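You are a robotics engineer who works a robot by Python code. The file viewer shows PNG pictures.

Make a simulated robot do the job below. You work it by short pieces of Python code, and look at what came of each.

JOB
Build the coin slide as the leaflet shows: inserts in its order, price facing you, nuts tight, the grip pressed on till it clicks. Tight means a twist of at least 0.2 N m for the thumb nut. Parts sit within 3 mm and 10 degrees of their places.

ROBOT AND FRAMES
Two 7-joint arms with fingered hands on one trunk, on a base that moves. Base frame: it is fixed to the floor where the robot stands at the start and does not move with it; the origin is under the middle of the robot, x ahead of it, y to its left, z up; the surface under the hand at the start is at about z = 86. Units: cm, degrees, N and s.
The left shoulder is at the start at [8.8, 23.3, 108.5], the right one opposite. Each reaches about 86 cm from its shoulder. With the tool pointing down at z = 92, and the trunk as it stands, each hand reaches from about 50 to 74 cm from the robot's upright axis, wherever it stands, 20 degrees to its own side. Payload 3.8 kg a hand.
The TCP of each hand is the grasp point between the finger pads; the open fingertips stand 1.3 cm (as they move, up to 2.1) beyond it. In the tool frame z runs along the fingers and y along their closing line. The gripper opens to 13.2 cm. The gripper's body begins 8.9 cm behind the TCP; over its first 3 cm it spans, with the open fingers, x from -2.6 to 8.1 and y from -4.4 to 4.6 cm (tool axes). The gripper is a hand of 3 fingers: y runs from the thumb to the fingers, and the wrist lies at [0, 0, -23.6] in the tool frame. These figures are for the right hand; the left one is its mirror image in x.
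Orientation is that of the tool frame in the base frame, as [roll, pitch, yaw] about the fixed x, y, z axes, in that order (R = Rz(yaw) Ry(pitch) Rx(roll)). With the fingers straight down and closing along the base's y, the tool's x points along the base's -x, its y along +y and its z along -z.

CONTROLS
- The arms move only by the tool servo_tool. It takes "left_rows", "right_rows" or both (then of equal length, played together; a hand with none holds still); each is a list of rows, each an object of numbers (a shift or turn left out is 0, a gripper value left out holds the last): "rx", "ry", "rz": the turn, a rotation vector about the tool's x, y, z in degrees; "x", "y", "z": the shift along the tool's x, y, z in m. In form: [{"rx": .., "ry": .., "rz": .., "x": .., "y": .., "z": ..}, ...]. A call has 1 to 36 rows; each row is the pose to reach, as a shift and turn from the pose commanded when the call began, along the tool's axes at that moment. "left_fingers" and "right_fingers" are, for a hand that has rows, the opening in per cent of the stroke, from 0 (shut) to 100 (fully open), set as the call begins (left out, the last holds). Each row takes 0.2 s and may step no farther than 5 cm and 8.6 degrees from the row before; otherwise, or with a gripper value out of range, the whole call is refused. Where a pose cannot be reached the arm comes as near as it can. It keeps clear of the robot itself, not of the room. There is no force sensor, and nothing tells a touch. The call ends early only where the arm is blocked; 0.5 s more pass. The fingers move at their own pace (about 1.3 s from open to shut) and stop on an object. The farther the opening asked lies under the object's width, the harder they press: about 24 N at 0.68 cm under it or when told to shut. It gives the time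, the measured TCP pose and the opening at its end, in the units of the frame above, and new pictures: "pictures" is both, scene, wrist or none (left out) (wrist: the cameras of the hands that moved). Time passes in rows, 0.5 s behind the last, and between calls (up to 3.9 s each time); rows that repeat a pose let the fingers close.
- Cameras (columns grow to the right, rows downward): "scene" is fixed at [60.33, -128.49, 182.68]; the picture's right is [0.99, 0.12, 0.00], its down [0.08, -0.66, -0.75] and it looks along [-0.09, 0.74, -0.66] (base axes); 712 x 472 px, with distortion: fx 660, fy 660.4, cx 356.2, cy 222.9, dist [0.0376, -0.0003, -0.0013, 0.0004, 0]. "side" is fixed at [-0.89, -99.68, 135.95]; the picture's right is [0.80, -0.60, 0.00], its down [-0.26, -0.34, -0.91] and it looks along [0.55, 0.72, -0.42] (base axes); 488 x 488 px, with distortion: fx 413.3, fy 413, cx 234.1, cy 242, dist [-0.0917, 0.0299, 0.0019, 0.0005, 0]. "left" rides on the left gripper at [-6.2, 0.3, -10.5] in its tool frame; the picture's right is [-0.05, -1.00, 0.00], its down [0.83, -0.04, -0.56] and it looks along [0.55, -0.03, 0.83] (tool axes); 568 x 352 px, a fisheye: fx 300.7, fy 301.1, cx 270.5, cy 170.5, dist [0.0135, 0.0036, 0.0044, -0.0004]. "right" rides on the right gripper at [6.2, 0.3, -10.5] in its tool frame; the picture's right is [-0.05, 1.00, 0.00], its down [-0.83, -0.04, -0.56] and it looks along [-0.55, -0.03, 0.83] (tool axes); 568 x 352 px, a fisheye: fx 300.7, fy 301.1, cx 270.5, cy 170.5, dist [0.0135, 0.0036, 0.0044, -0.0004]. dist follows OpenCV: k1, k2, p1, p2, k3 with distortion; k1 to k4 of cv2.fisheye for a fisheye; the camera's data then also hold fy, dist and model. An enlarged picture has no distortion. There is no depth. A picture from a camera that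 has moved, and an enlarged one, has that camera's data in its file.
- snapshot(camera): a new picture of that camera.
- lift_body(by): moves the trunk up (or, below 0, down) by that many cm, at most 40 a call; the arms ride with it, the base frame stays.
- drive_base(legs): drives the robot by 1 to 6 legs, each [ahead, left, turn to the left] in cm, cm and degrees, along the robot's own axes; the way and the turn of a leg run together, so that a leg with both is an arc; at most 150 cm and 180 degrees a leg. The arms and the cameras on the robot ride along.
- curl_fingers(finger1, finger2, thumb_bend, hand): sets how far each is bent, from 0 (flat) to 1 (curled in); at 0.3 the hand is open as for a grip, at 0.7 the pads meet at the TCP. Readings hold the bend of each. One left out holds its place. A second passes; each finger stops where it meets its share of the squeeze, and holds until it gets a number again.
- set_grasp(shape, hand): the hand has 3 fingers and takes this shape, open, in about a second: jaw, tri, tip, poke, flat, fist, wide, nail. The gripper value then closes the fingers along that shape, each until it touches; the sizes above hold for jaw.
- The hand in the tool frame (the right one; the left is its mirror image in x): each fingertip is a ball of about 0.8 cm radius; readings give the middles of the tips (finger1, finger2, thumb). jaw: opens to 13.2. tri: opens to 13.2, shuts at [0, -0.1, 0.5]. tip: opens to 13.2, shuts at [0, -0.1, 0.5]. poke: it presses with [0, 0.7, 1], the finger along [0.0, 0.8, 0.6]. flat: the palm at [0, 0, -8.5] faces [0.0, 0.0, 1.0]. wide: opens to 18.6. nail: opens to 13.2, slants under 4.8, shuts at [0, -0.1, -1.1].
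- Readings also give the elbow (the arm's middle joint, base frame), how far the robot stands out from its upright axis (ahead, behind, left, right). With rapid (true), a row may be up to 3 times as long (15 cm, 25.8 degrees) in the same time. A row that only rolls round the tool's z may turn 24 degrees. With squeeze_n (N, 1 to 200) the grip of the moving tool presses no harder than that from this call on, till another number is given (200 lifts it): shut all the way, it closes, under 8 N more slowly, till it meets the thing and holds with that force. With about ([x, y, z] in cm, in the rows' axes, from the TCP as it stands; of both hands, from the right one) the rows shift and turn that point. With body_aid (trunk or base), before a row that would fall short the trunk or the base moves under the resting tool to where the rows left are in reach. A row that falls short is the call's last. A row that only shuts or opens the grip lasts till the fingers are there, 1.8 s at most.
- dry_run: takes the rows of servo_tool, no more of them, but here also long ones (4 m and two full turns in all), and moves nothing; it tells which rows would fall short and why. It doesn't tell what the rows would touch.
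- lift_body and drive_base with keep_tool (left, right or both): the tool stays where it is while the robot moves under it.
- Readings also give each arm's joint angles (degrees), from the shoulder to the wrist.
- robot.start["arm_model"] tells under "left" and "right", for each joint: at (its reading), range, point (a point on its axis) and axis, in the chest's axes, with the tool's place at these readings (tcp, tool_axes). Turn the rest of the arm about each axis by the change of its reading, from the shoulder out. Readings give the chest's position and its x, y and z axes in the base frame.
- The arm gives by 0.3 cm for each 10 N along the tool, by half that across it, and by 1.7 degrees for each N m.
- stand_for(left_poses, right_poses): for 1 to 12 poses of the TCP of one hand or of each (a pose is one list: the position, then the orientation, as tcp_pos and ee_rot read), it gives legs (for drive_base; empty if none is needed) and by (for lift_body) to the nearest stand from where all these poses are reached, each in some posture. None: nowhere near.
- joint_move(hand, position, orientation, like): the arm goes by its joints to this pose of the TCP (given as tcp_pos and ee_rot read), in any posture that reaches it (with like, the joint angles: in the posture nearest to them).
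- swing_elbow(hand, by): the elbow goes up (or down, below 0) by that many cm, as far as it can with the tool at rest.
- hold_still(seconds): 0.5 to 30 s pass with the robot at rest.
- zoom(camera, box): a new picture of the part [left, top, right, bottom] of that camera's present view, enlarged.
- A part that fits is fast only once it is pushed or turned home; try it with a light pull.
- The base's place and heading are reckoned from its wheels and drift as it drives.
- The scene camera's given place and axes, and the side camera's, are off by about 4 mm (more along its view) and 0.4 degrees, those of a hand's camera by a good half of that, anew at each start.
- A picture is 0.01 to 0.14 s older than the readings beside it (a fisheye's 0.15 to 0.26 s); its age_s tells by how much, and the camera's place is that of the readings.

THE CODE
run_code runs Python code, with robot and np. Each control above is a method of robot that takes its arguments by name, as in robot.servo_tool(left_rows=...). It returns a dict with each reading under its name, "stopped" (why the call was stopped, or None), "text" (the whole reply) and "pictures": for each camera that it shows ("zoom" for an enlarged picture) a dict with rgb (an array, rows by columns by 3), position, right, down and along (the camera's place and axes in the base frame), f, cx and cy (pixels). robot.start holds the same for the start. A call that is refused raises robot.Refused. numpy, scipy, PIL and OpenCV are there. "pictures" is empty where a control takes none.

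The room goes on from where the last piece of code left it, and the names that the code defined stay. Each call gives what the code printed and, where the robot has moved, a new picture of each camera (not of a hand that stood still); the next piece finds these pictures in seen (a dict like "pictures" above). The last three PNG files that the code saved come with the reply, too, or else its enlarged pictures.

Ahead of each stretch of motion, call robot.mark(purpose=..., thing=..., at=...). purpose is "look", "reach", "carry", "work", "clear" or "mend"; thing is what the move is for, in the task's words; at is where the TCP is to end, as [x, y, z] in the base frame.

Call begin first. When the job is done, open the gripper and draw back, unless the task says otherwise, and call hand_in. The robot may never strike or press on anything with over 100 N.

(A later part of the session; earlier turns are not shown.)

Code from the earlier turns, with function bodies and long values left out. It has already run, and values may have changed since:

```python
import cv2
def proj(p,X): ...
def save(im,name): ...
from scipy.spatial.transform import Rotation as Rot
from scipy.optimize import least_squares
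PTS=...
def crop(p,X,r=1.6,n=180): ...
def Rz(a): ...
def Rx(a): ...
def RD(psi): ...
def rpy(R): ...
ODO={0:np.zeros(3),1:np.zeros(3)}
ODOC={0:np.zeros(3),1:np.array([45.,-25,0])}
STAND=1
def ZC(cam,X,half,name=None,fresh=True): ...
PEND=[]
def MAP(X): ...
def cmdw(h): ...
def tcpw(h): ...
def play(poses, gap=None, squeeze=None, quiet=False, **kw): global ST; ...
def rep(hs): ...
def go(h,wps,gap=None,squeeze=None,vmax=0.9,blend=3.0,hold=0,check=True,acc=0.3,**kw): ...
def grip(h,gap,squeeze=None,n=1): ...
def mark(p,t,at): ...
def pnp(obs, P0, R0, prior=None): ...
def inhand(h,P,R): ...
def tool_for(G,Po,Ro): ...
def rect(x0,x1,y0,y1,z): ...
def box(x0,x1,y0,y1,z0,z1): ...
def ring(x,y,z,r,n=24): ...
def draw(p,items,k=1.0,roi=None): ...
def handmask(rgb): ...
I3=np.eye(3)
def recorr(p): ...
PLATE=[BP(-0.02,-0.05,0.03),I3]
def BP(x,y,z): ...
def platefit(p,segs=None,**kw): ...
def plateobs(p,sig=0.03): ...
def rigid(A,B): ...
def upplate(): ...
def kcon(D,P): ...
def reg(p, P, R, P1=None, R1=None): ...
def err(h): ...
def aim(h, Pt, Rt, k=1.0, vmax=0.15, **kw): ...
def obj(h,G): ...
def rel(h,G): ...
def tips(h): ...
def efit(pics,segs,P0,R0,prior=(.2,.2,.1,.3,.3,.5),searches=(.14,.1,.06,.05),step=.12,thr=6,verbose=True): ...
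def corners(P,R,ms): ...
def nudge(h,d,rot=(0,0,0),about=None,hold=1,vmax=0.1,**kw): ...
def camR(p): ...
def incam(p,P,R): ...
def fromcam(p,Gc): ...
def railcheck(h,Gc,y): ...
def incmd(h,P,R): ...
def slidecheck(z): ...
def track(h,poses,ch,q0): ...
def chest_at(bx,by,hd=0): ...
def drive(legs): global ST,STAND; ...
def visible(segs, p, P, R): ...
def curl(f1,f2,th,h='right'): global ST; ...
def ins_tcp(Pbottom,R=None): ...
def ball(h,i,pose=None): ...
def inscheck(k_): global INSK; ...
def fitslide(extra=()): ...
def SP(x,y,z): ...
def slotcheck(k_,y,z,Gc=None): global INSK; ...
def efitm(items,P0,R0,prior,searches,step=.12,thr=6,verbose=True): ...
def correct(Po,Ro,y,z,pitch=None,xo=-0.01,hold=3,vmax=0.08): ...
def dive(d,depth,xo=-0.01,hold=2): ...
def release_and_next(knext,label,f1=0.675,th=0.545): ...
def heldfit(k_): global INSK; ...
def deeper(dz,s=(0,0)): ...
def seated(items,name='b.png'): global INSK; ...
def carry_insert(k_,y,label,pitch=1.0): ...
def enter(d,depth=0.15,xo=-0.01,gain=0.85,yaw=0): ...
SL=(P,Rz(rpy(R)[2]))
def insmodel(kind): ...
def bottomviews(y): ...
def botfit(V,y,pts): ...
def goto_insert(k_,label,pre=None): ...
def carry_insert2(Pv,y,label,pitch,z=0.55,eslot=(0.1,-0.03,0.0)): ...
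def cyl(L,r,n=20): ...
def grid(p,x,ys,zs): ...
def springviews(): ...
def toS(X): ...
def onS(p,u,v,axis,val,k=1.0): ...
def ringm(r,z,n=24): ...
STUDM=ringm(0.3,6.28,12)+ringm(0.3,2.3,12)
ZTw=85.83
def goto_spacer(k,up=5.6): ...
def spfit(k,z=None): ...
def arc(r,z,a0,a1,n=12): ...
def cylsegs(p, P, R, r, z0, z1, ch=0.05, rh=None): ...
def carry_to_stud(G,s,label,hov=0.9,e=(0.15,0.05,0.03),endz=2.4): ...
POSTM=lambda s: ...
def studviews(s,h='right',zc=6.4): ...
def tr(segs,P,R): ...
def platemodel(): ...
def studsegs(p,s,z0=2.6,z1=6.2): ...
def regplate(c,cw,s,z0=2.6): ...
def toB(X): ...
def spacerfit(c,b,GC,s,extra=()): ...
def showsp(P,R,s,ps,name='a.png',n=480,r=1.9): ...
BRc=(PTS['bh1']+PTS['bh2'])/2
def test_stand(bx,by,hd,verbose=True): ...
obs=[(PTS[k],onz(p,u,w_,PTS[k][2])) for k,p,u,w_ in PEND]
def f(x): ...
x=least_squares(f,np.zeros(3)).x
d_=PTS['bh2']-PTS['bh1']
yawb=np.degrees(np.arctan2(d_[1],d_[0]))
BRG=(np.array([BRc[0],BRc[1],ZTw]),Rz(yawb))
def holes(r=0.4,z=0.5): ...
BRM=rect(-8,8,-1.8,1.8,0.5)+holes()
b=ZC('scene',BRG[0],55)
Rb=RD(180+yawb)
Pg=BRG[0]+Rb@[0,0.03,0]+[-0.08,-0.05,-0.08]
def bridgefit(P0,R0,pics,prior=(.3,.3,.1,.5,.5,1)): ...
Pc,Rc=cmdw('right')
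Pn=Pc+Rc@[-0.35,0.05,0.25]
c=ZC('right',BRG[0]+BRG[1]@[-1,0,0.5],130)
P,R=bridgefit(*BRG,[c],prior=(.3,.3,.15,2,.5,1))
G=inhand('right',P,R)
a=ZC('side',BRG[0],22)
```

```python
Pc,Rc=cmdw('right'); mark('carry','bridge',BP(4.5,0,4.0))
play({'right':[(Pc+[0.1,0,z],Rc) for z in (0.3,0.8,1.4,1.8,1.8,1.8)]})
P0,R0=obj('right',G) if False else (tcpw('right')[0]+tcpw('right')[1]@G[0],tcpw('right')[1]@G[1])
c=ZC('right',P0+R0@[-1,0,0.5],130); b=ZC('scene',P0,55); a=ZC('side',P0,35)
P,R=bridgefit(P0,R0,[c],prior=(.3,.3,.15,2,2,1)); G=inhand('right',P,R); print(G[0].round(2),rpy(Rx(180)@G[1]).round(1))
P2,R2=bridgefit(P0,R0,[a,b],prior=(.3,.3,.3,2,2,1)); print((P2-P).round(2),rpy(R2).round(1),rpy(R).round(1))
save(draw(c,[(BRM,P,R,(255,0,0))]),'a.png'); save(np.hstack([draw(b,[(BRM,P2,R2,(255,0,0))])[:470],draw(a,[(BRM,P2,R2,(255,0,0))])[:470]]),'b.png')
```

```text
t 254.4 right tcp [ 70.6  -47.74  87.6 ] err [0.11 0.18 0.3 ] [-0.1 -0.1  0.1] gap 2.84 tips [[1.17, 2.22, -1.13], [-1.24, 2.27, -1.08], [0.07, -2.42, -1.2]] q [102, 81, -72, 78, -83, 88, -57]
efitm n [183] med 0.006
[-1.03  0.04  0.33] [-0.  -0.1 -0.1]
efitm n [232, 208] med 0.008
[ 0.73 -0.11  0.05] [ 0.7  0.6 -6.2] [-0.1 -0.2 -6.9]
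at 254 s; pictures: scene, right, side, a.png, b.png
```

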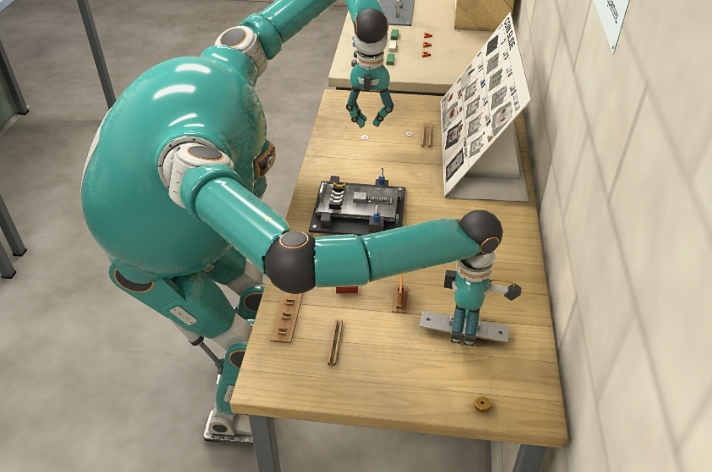

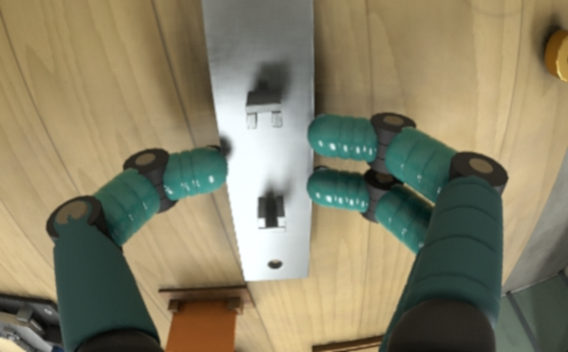

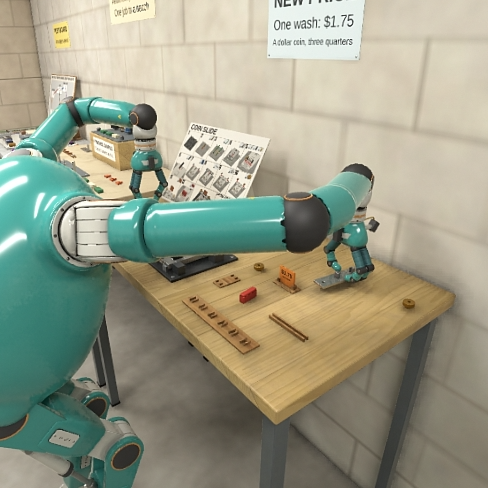

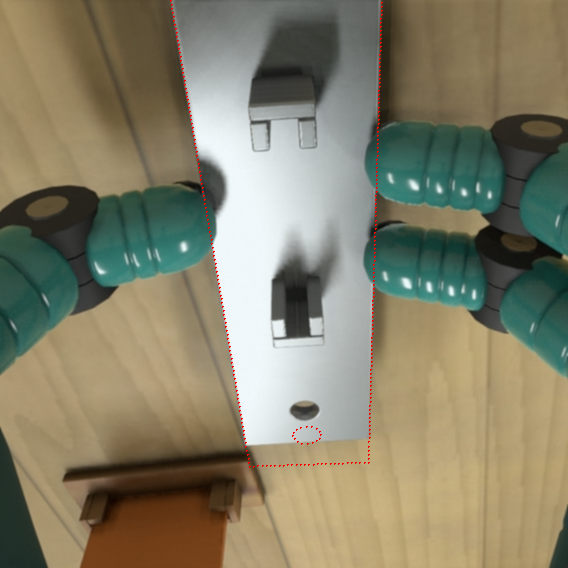

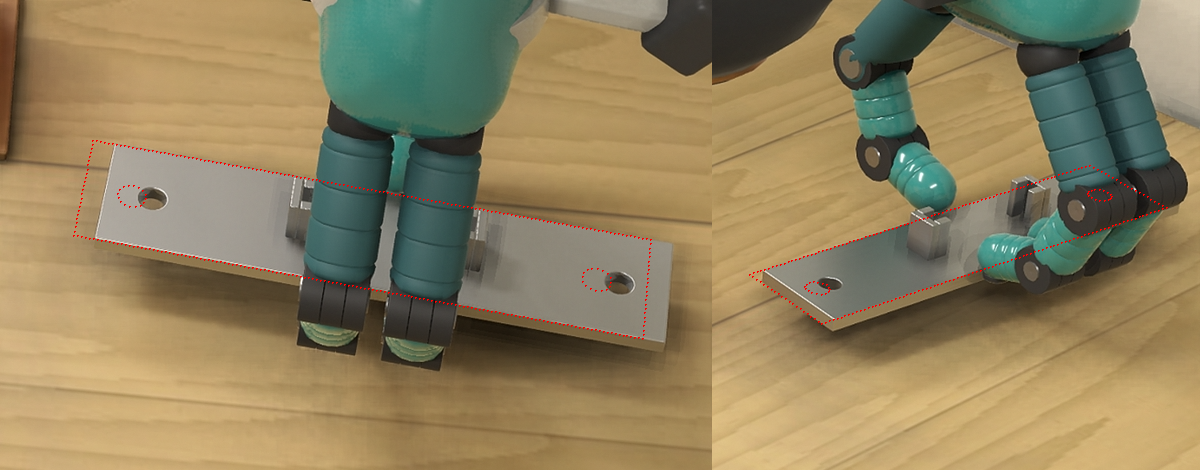

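```python
P2,R2=bridgefit(P2+R2@[0.62,0,0],R2,[a,b],prior=(.3,.3,.3,2,2,1)); print(P2.round(2),rpy(R2).round(1)); G=inhand('right',P2,R2); print(G[0].round(2))
P,R=bridgefit(P2,R2,[c],prior=(.3,.3,.15,2,2,1)); G=inhand('right',P,R); print(G[0].round(2),rpy(Rx(180)@G[1]).round(1))
Pt,Rt=tcpw('right')
a1=ZC('side',Pt+Rt@[-1.2,2,0],10); a2=ZC('side',Pt+Rt@[0,-2,0],10); c1=ZC('right',Pt+Rt@[1.2,2,0],35); c2=ZC('right',Pt+Rt@[0,-2,0],35,fresh=False)
def gam(im,g=0.6): return (255*(im/255.)**g).astype(np.uint8)
save(np.hstack([gam(a1['rgb']),gam(a2['rgb'])]),'a.png'); save(np.hstack([gam(c2['rgb']),gam(c1['rgb'])]),'b.png')
```

```text
efitm n [246, 293] med 0.01
[ 70.91 -47.79  87.28] [ 0.8  0.4 -6.5]
[0.32 0.01 0.32]
efitm n [204] med 0.005
[0.02 0.03 0.35] [ 1.2 -0.1 -0.1]
at 254 s; pictures: a.png, b.png
```

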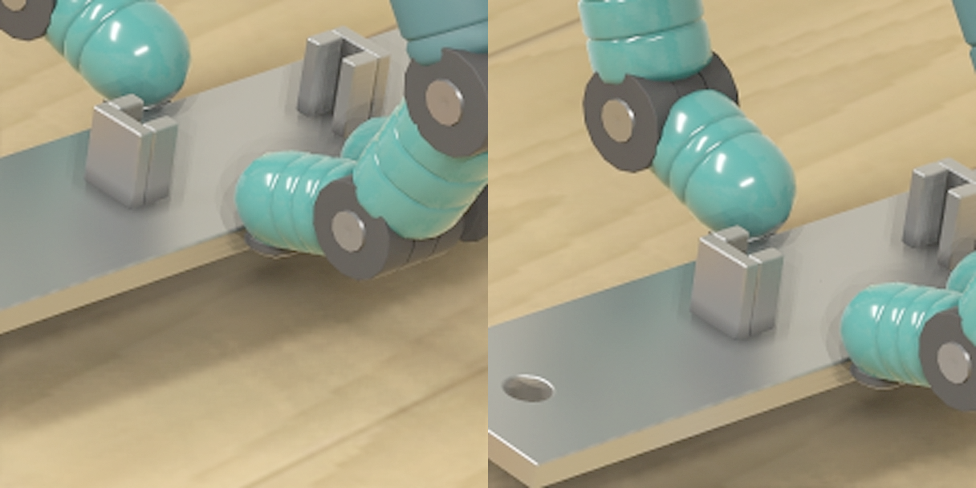

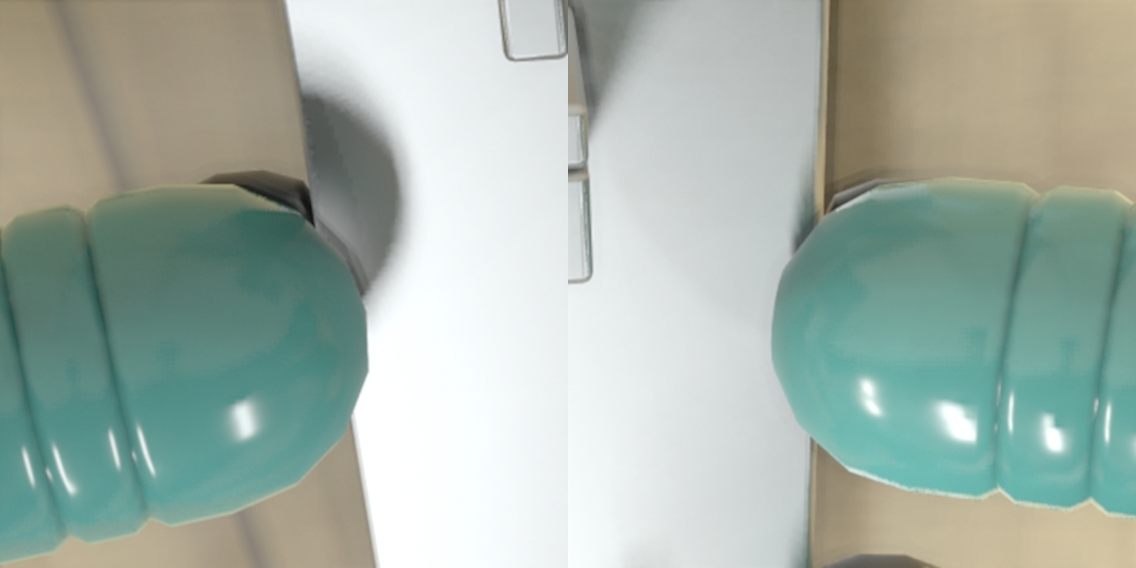

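```python
Pc,Rc=cmdw('right'); mark('mend','bridge',Pc-[0,0,1.8])
play({'right':[(Pc+[0,0,z],Rc) for z in (-0.4,-0.9,-1.3,-1.5)]})
play({'right':[(Pc+[0,0,z],Rc) for z in (-1.55,-1.7,-1.85,-1.85)]},squeeze=3)
Pt,Rt=tcpw('right'); P0=np.array([P2[0],P2[1],ZTw])
c=ZC('right',P0+R2@[-1,0,0.5],130)
P,R=bridgefit(P0,Rz(-6.6),[c],prior=(.3,.3,.15,2,2,1)); G=inhand('right',P,R); print(G[0].round(2),rpy(Rx(180)@G[1]).round(1))
a1=ZC('side',Pt+Rt@[-1.2,2,0],10)
save(np.hstack([gam(a1['rgb']),draw(c,[(BRM,P,R,(255,0,0))],488/568)]),'a.png')
```

```text
t 255.5 right tcp [ 70.66 -47.77  86.03] err [0.17 0.15 0.23] [-0.1 -0.1  0.1] gap 2.68 tips [[1.2, 2.17, -1.01], [-1.29, 2.19, -1.04], [0.0, -2.45, -1.14]] q [101, 80, -73, 79, -83, 87, -56]
t 256.8 right tcp [ 70.69 -47.97  85.97] err [ 0.2  -0.05  0.52] [-0.1 -0.3 -0. ] gap 2.86 tips [[1.24, 2.19, -1.08], [-1.14, 2.18, -1.07], [-0.04, -2.46, -1.23]] q [100, 80, -73, 79, -83, 86, -56]
efitm n [217] med 0.004
[-0.21 -0.3   0.16] [0.2 0.1 0.1]
at 257 s; pictures: scene, right, side, a.png
```

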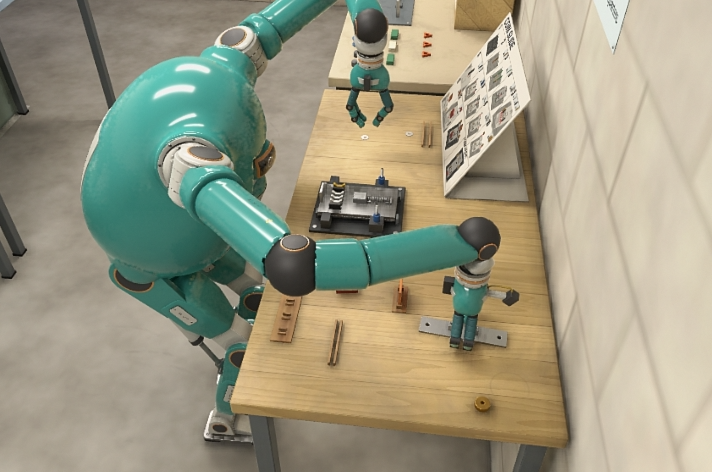

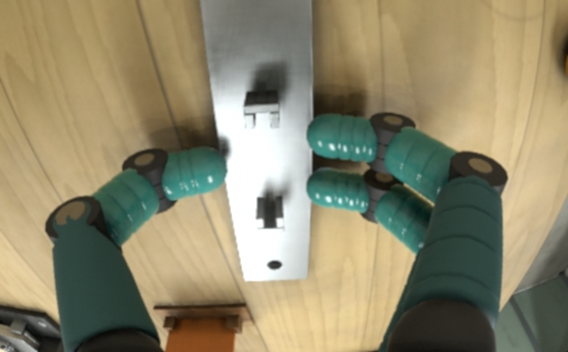

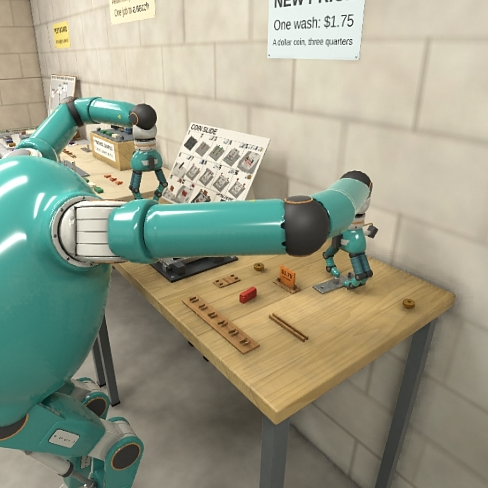

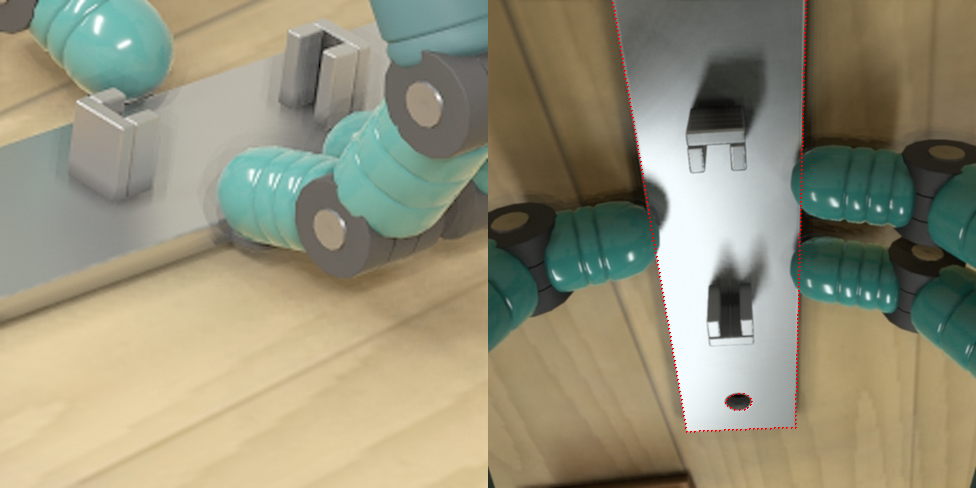

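```python
Pc,Rc=cmdw('right'); piv=Pc+Rc@[0,2.0,0]; Q=Rot.from_rotvec(np.radians(-2.2)*(Rc@[1,0,0])).as_matrix()
Pn,Rn=piv+Q@(Pc-piv),Q@Rc; print((Pn+Rn@[0,-2.3,0])-(Pc+Rc@[0,-2.3,0]))
play({'right':[(Pn+[0,0,0.05],Rn)]*2})
play({'right':[(Pn+[0,0,0.12],Rn)]*3},{'right':0},squeeze=14)
c0=ZC('right',P0+R2@[-1,0,0.5],130); P,R=bridgefit(P0,Rz(-6.6),[c0],prior=(.3,.3,.15,2,2,1)); GC0=incam(c0,P,R)
mark('carry','bridge',BP(4.5,0,4.0))
play({'right':[(Pn+[0,0,z],Rn) for z in (0.4,0.9,1.4,1.8,1.8,1.8)]})
c=ZC('right',P0+R2@[-1,0,2],130); P,R=bridgefit(*fromcam(c,GC0),[c],prior=(.3,.3,.2,2,2,1)); GC=incam(c,P,R)
Pp,Rp=fromcam(c,GC0); print('moved in hand',(P-Pp).round(2),rpy(R@Rp.T).round(1),rpy(R).round(1))
Pt,Rt=tcpw('right'); a1=ZC('side',Pt+Rt@[-0.6,0.3,0],12)
save(np.hstack([gam(a1['rgb']),draw(c,[(BRM,P,R,(255,0,0))],488/568)]),'a.png')
```

```text
[-0.    -0.003 -0.165]
t 257.5 right tcp [ 70.68 -47.95  85.96] err [ 0.19 -0.02  0.54] [ 0.2 -0.1  0.1] gap 2.84 tips [[1.17, 2.25, -1.05], [-1.14, 2.18, -1.07], [-0.04, -2.46, -1.23]] q [101, 80, -73, 79, -85, 88, -56]
t 258.2 right tcp [ 70.69 -47.94  85.97] err [ 0.2  -0.01  0.48] [ 0.2 -0.1  0.1] gap 2.85 tips [[1.17, 2.25, -1.05], [-1.2, 2.2, -1.03], [0.06, -2.4, -1.23]] q [101, 80, -73, 79, -85, 88, -56]
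efitm n [214] med 0.004
t 259.5 right tcp [ 70.64 -47.71  87.26] err [0.15 0.22 0.09] [ 0.2 -0.   0.2] gap 2.77 tips [[1.17, 2.25, -1.05], [-1.2, 2.2, -1.03], [0.06, -2.4, -1.23]] q [102, 80, -73, 79, -84, 89, -56]
efitm n [213] med 0.005
moved in hand [-0.05  0.02 -0.06] [-0.8 -0.2 -0. ] [-0.7 -0.4 -6.7]
at 260 s; pictures: scene, right, side, a.png
```

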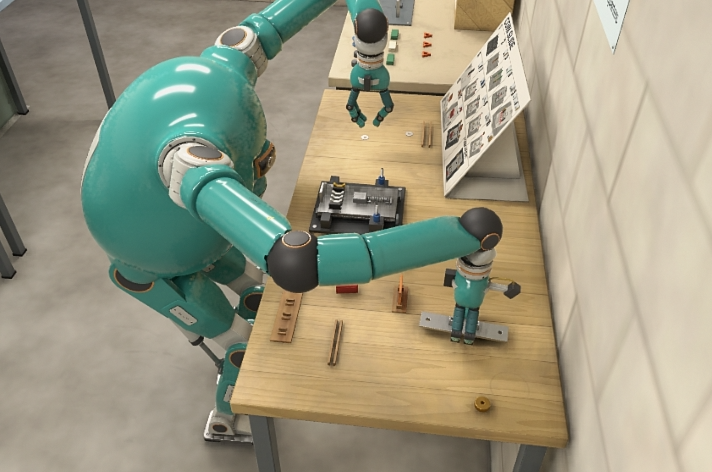

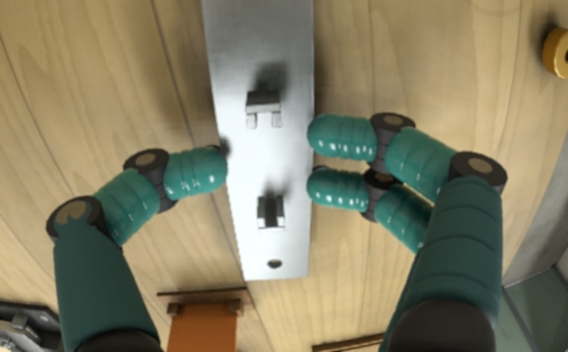

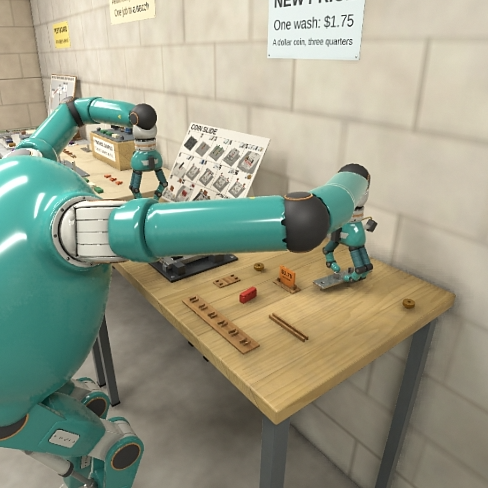

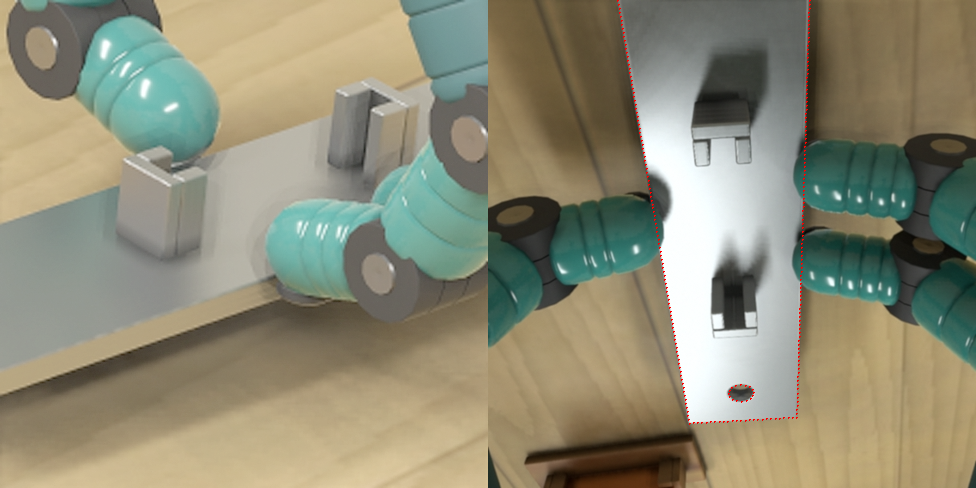

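```python
ST=robot.hold_still(seconds=2); rep(['right'])
c=ZC('right',P0+R2@[-1,0,2],130); P,R=bridgefit(*fromcam(c,GC),[c],prior=(.3,.3,.2,2,2,1))
Pp,Rp=fromcam(c,GC); print('moved in hand',(P-Pp).round(3),rpy(R@Rp.T).round(2))
b=ZC('scene',P,55); a=ZC('side',P,35)
P2,R2=bridgefit(P,R,[a,b],prior=(.3,.3,.3,2,2,1)); print((P2-P).round(2),rpy(R2).round(1),rpy(R).round(1))
GCb=incam(c,P,R); print(inhand('right',P,R)[0],inhand('right',P2,R2)[0])
```

```text
t 261.5 right tcp [ 70.64 -47.71  87.24] err [0.15 0.22 0.07] [ 0.1 -0.   0.3] gap 2.77 tips [[1.17, 2.25, -1.05], [-1.2, 2.2, -1.03], [0.06, -2.4, -1.23]] q [102, 80, -73, 79, -84, 89, -56]
efitm n [213] med 0.005
moved in hand [-0.009  0.001 -0.003] [-0.11 -0.01  0.  ]
efitm n [208, 297] med 0.007
[ 0.32  0.06 -0.14] [ 6.1 -0.3 -6.8] [-0.8 -0.4 -6.7]
[-0.142  0.037  0.143] [ 0.172 -0.067  0.281]
at 262 s; pictures: scene, side, 1000_zoom.png, 1001_zoom.png, 1002_zoom.png
```

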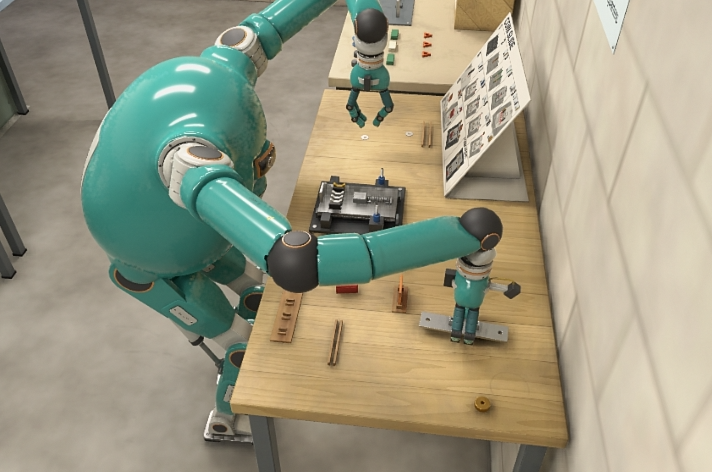

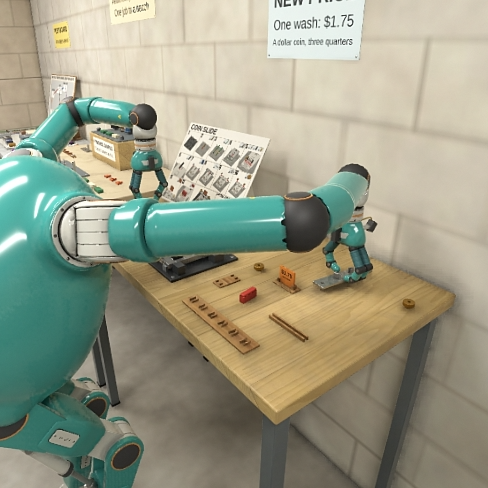

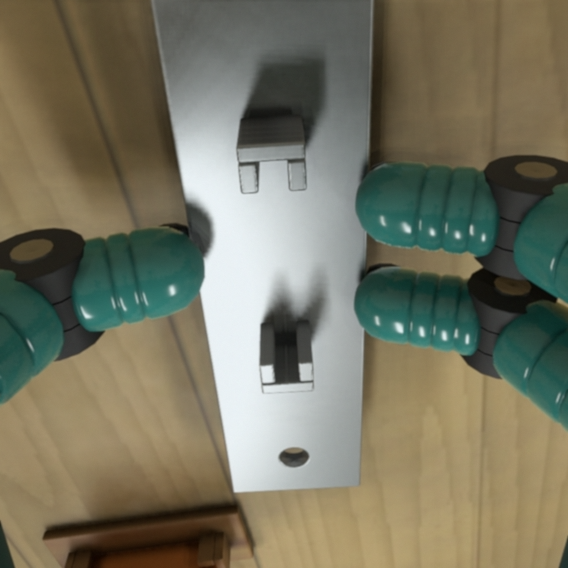

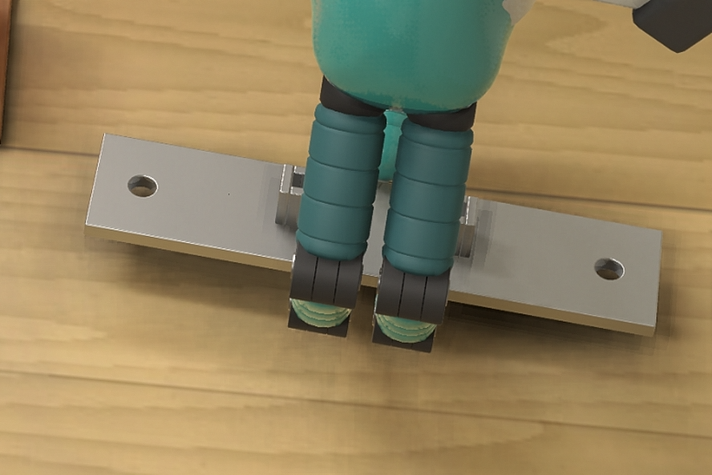

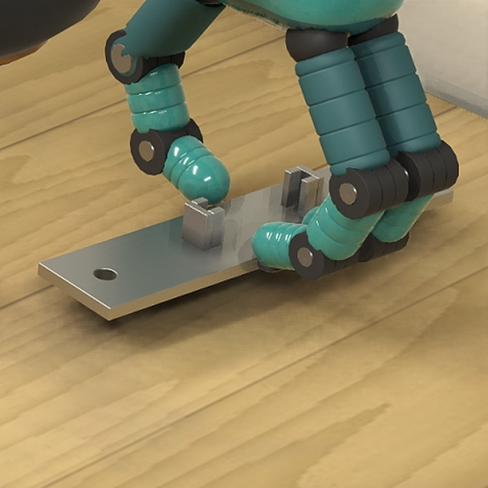

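```python
G=inhand('right',P,R); G=(np.array([0,0,0.2]),G[1])
Rbt=PLATE[1]@Rz(90)
Pt,Rt=tool_for(G,BP(4.5,0,6.42+0.7),Rbt); Pt=Pt-[0.08,0.05,0.1]; print(Pt,rpy(Rt))
Pc,Rc=cmdw('right')
def slerp(Ra,Rb,t): return Rot.from_rotvec(Rot.from_matrix(Rb@Ra.T).as_rotvec()*t).as_matrix()@Ra
go('right',[(Pc+[0,0,2.5],Rc,0.25),(Pc+[-2,3,8.5],slerp(Rc,Rt,0.08)),(Pt+[1.5,-4,2.6],slerp(Rc,Rt,0.95)),(Pt+[0,0,1.4],Rt,0.4),(Pt,Rt,0.2)],blend=1.5,hold=3,vmax=0.7,acc=0.2)
def bridgeviews():
    X=BP(4.5,0,6.8)
    c=ZC('right',X+[0,-1,0],140); l=ZC('left',X,75); b=ZC('scene',X,50); a=ZC('side',X,36); return c,l,b,a
c,l,b,a=bridgeviews()
P,R=fromcam(c,GCb); print(toB(P)-[4.5,0,6.42],rpy(R))
ST2=[(STUDM,BP(4.5,6.6,0),I3,(255,255,0)),(STUDM,BP(4.5,-6.6,0),I3,(255,255,0))]
save(np.hstack([draw(c,[(BRM,P,R,(255,0,0))]+ST2),draw(l,[(BRM,P,R,(255,0,0))]+ST2)]),'a.png'); save(np.hstack([draw(b,[(BRM,P,R,(255,0,0))]+ST2)[:470],draw(a,[(BRM,P,R,(255,0,0))]+ST2)[:470]]),'b.png')
```

```text
[ 52.152 -15.039  93.847] [178.728   0.351  90.028]
t 267.2 right tcp [ 52.07 -15.01  93.76] err [-0.08  0.03 -0.09] [-0.1  0.1  0.4] gap 2.72 tips [[1.17, 2.25, -1.05], [-1.2, 2.2, -1.03], [0.01, -2.4, -1.08]] q [117, 53, -67, 116, -79, 96, -86]
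[-0.121 -0.184  0.482] [-0.111 -0.002 90.232]
at 267 s; pictures: scene, right, side, a.png, b.png
```

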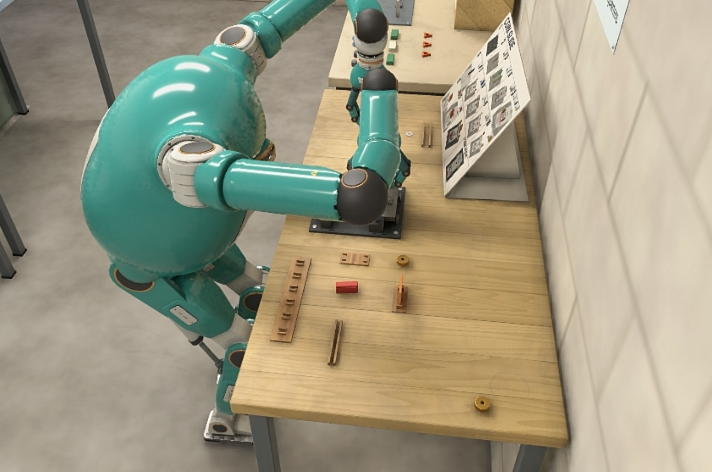

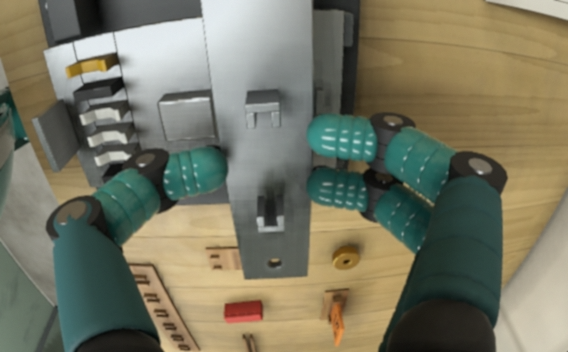

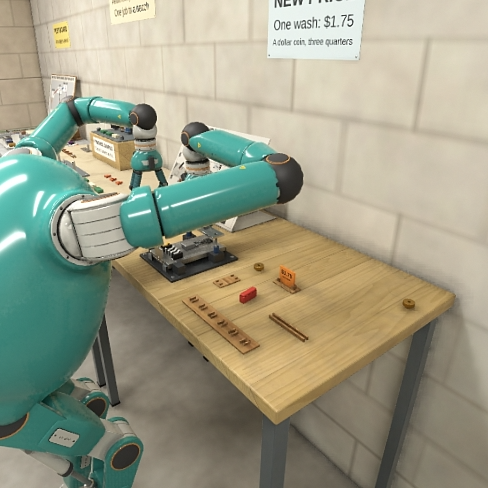

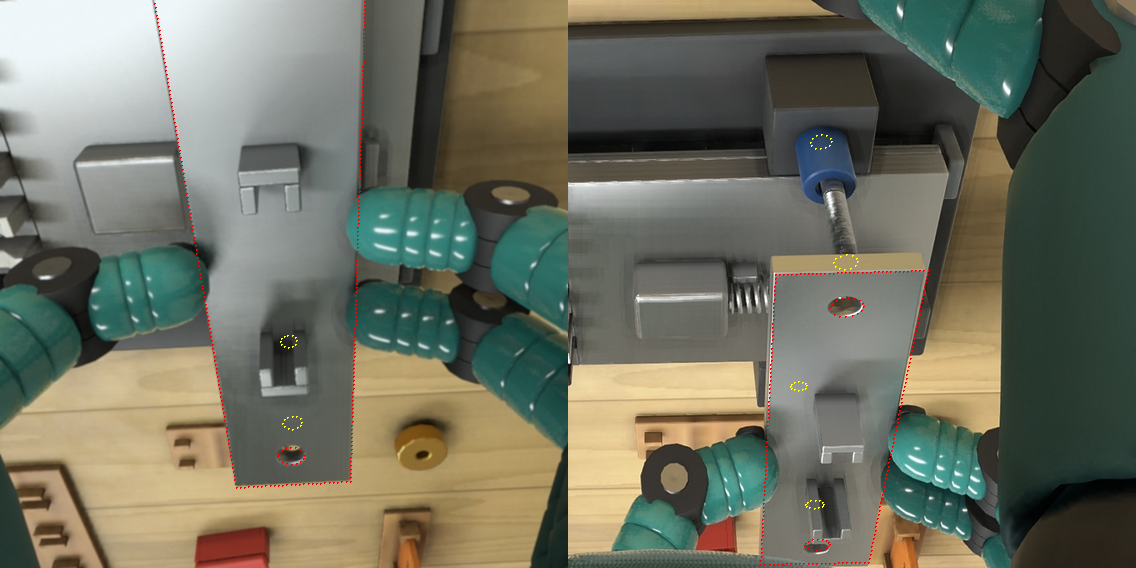

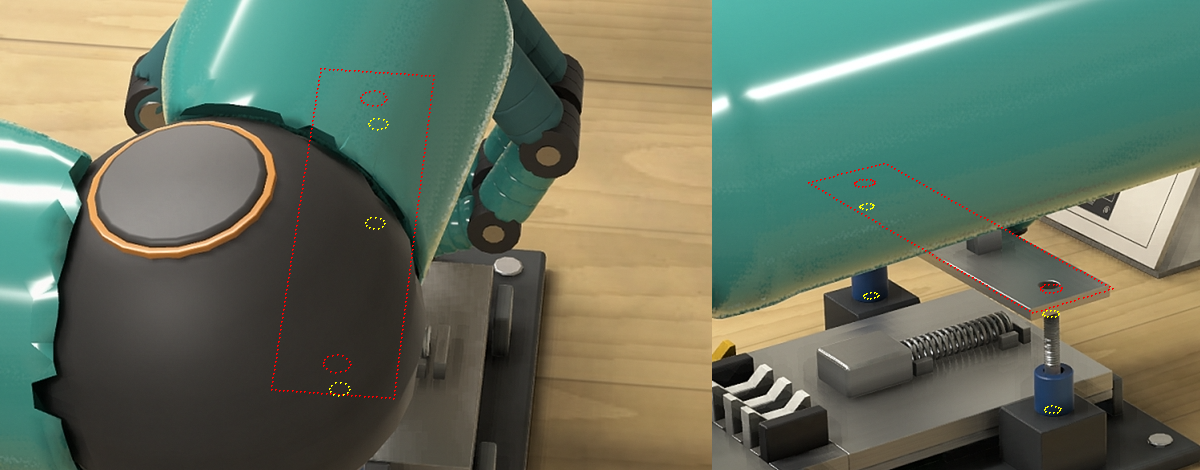

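```python
def unocc(segs,P0,R0,p,polyw,margin=6,step=0.4):
    hull=cv2.convexHull(proj(p,np.array(polyw)).astype(np.float32)); out=[]
    for a_,b_ in segs:
        a_=np.array(a_,float); b_=np.array(b_,float); n=max(1,int(np.linalg.norm(b_-a_)/step))
        for i in range(n):
            s0=a_+(b_-a_)*i/n; s1=a_+(b_-a_)*(i+1)/n; u,v=proj(p,P0+R0@((s0+s1)/2))
            if cv2.pointPolygonTest(hull,(float(u),float(v)),True)<-margin: out.append((s0,s1))
    return out
def regp(p,poly,extra=(),z0=4.2):
    S=unocc(platemodel()+studsegs(p,1,z0)+studsegs(p,-1,z0)+list(extra),*PLATE,p,poly)
    P,R=efitm([(p,S)],*PLATE,prior=(.25,.25,.15,.15,.15,.3),searches=(.35,.2,.12,.07,.05),thr=2,verbose=False)
    print(p['cam'],'reg',(P-PLATE[0]).round(2),rpy(R@PLATE[1].T).round(2)); return reg(p,P,R),S
BLK=[(PLATE[1].T@(a_-PLATE[0]),PLATE[1].T@(b_-PLATE[0])) for a_,b_ in tr(rect(-1.13,1.83,-1.13,1.13,2.58),*SL)]
def bridgepose(P,R,views=None):
    c,l,b,a=views or bridgeviews()
    poly=[P+R@[x,y,z] for x in(-8,8) for y in(-1.8,1.8) for z in(0,.5)]
    lw=ZC('left',BP(0,3,3),110,fresh=False); cw=ZC('right',BP(-1,0,2),170,fresh=False)
    lw2,S1=regp(lw,poly); cw2,S2=regp(cw,poly)
    def same(p,pw,pw2): # apply pw's correction to p
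        Q=camR(pw2)@camR(pw).T; q=dict(p); q['position']=pw2['position']+Q@(p['position']-pw['position'])
        for k in('right','down','along'): q[k]=Q@p[k]
        return q
    l2=same(l,lw,lw2); c2=same(c,cw,cw2)
    a2=ZC('side',P+R@[-6,0,0],16)
    SA=[([-8,-1.8,.5],[-8,1.8,.5]),([-8,1.8,.5],[-3.5,1.8,.5]),([-8,-1.8,.5],[-4,-1.8,.5])]+holes()[:16]
    P,R=efitm([(c2,BRM),(l2,BRM),(a2,SA)],P,R,prior=(.3,.3,.3,1,1,1),searches=(.25,.15,.1,.06,.05),thr=2)
    for s in(1,-1): print('hole',s,'rel tip',(toB(P+R@[6.6*s,0,0])-[4.5,6.6*s,6.42]).round(3))
    print(rpy(R).round(2))
    its=[(BRM,P,R,(255,0,0))]+ST2
    save(np.hstack([draw(cw2,its+[(S2,*PLATE,(0,0,255))]),draw(lw2,its+[(S1,*PLATE,(0,0,255))])]),'a.png')
    save(np.hstack([draw(crop(l2,P+R@[6.6,0,0],2.6,488),its),draw(a2,its)]),'b.png')
    return P,R,c2
P,R,c2=bridgepose(P,R,(c,l,b,a))
```

```text
left reg [ 0.02 -0.13 -0.06] [-0.3   0.11 -0.29]
right reg [0.11 0.18 0.01] [ 0.12 -0.04 -0.29]
efitm n [219, 242, 116] med 0.012
hole 1 rel tip [-0.261 -0.09   0.581]
hole -1 rel tip [-0.16  -0.089  0.597]
[-0.46  0.07 90.38]
at 267 s; pictures: a.png, b.png
```

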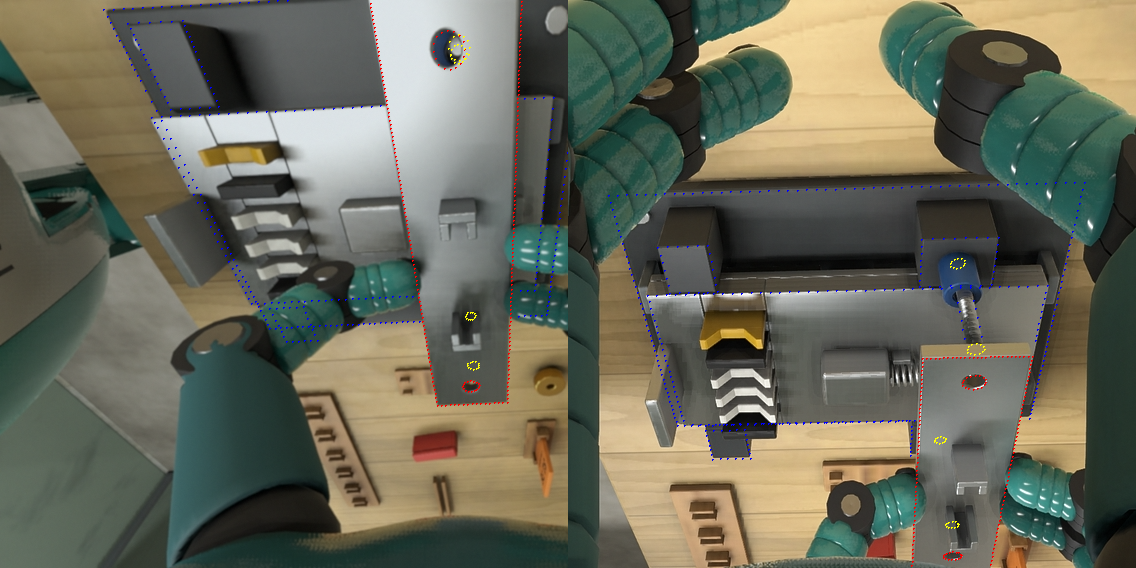

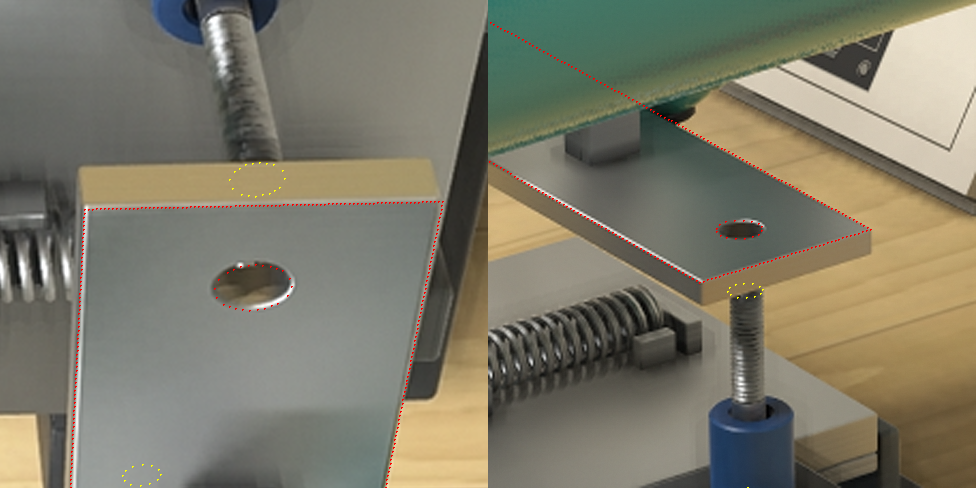

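```python
GCb=incam(c2,P,R)
nudge('right',(0.18,0.08,-0.38),rot=(0,0,-0.4),hold=3)
c,l,b,a=bridgeviews(); P,R=fromcam(c,GCb)
P,R,c2=bridgepose(P,R,(c,l,b,a))
h1=ZC('right',BP(4.5,6.6,6.6),40); save(h1['rgb'],'c.png')
```

```text
t 268.3 right tcp [ 52.24 -14.98  93.46] err [-0.09 -0.02 -0.01] [-0.  -0.   0.2] gap 2.72 tips [[1.17, 2.25, -1.05], [-1.2, 2.2, -1.03], [0.01, -2.4, -1.08]] q [116, 53, -67, 116, -80, 96, -86]
left reg [ 0.05 -0.01  0.03] [-0.25 -0.13 -0.04]
right reg [ 0.21  0.13 -0.01] [ 0.14 -0.02 -0.23]
efitm n [213, 273, 116] med 0.015
hole 1 rel tip [0.003 0.013 0.262]
hole -1 rel tip [-0.014  0.013  0.3  ]
[ 0.06  0.16 89.87]
at 268 s; pictures: scene, side, a.png, b.png, c.png
```

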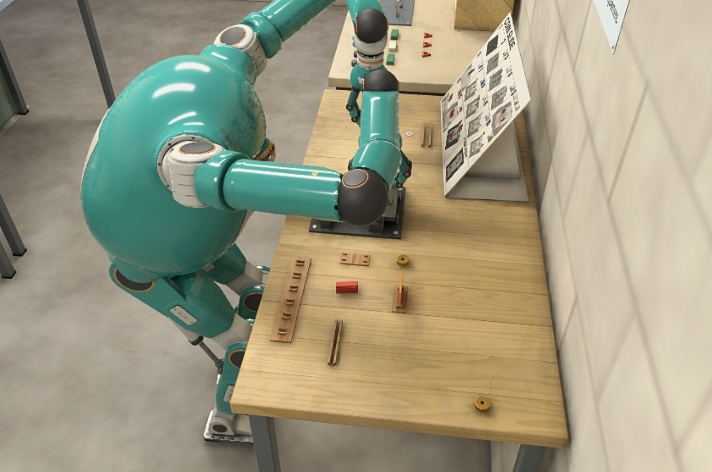

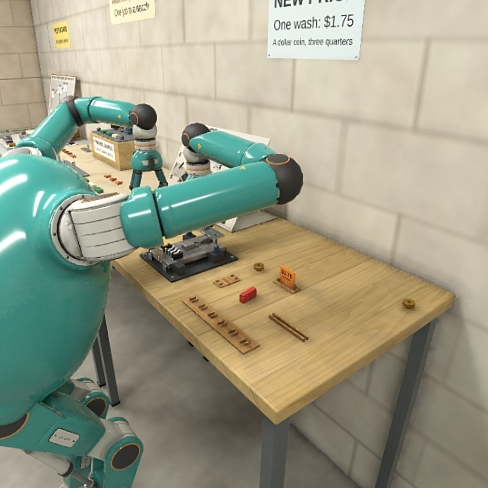

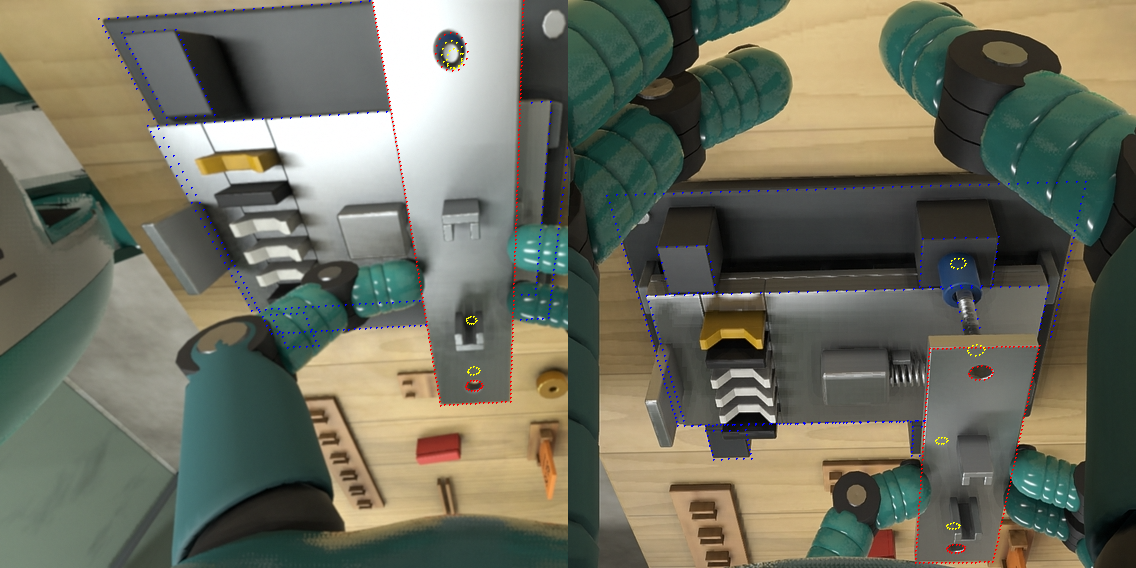

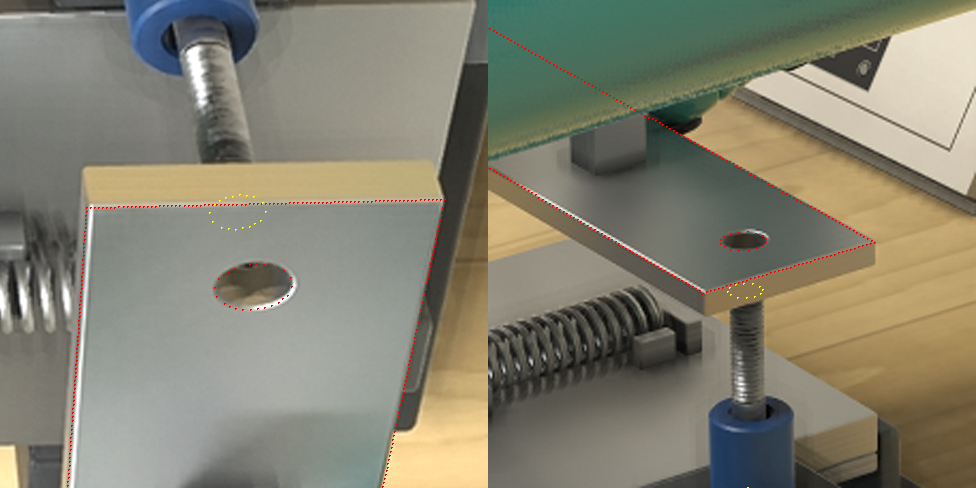

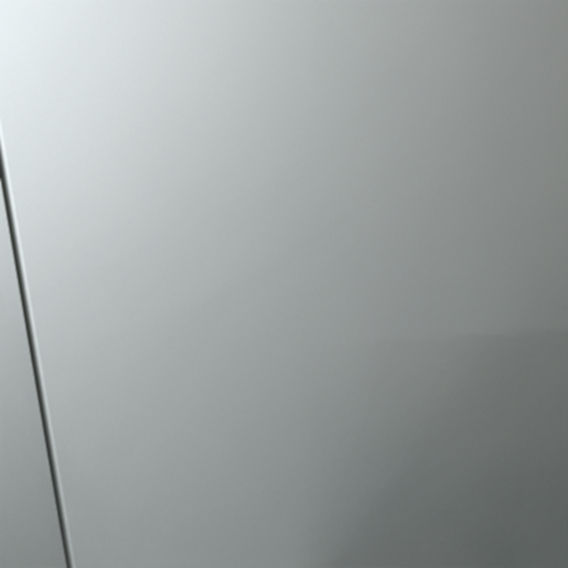

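```python
GCb=incam(c2,P,R)
Pc,Rc=cmdw('right')
ps=[(Pc+np.array([-0.02,0,z]),Rc) for z in (-0.12,-0.28,-0.48,-0.75,-1.05)]
play({'right':ps+[ps[-1]]*2})
c,l,b,a=bridgeviews(); P,R=fromcam(c,GCb)
P,R,c2=bridgepose(P,R,(c,l,b,a))
```

```text
t 269.8 right tcp [ 52.3  -15.02  92.52] err [-0.01 -0.06  0.1 ] [-0.  -0.   0.2] gap 2.71 tips [[1.17, 2.25, -1.05], [-1.2, 2.2, -1.03], [0.01, -2.4, -1.08]] q [116, 53, -68, 116, -81, 95, -86]
left reg [-0.   -0.18 -0.09] [-0.36 -0.   -0.15]
right reg [ 0.06  0.19 -0.01] [ 0.14  0.02 -0.27]
efitm n [186, 282, 116] med 0.012
hole 1 rel tip [ 0.086 -0.042 -0.592]
hole -1 rel tip [ 0.03  -0.042 -0.594]
[-0.31 -0.01 89.7 ]
at 270 s; pictures: scene, right, side, a.png, b.png
```

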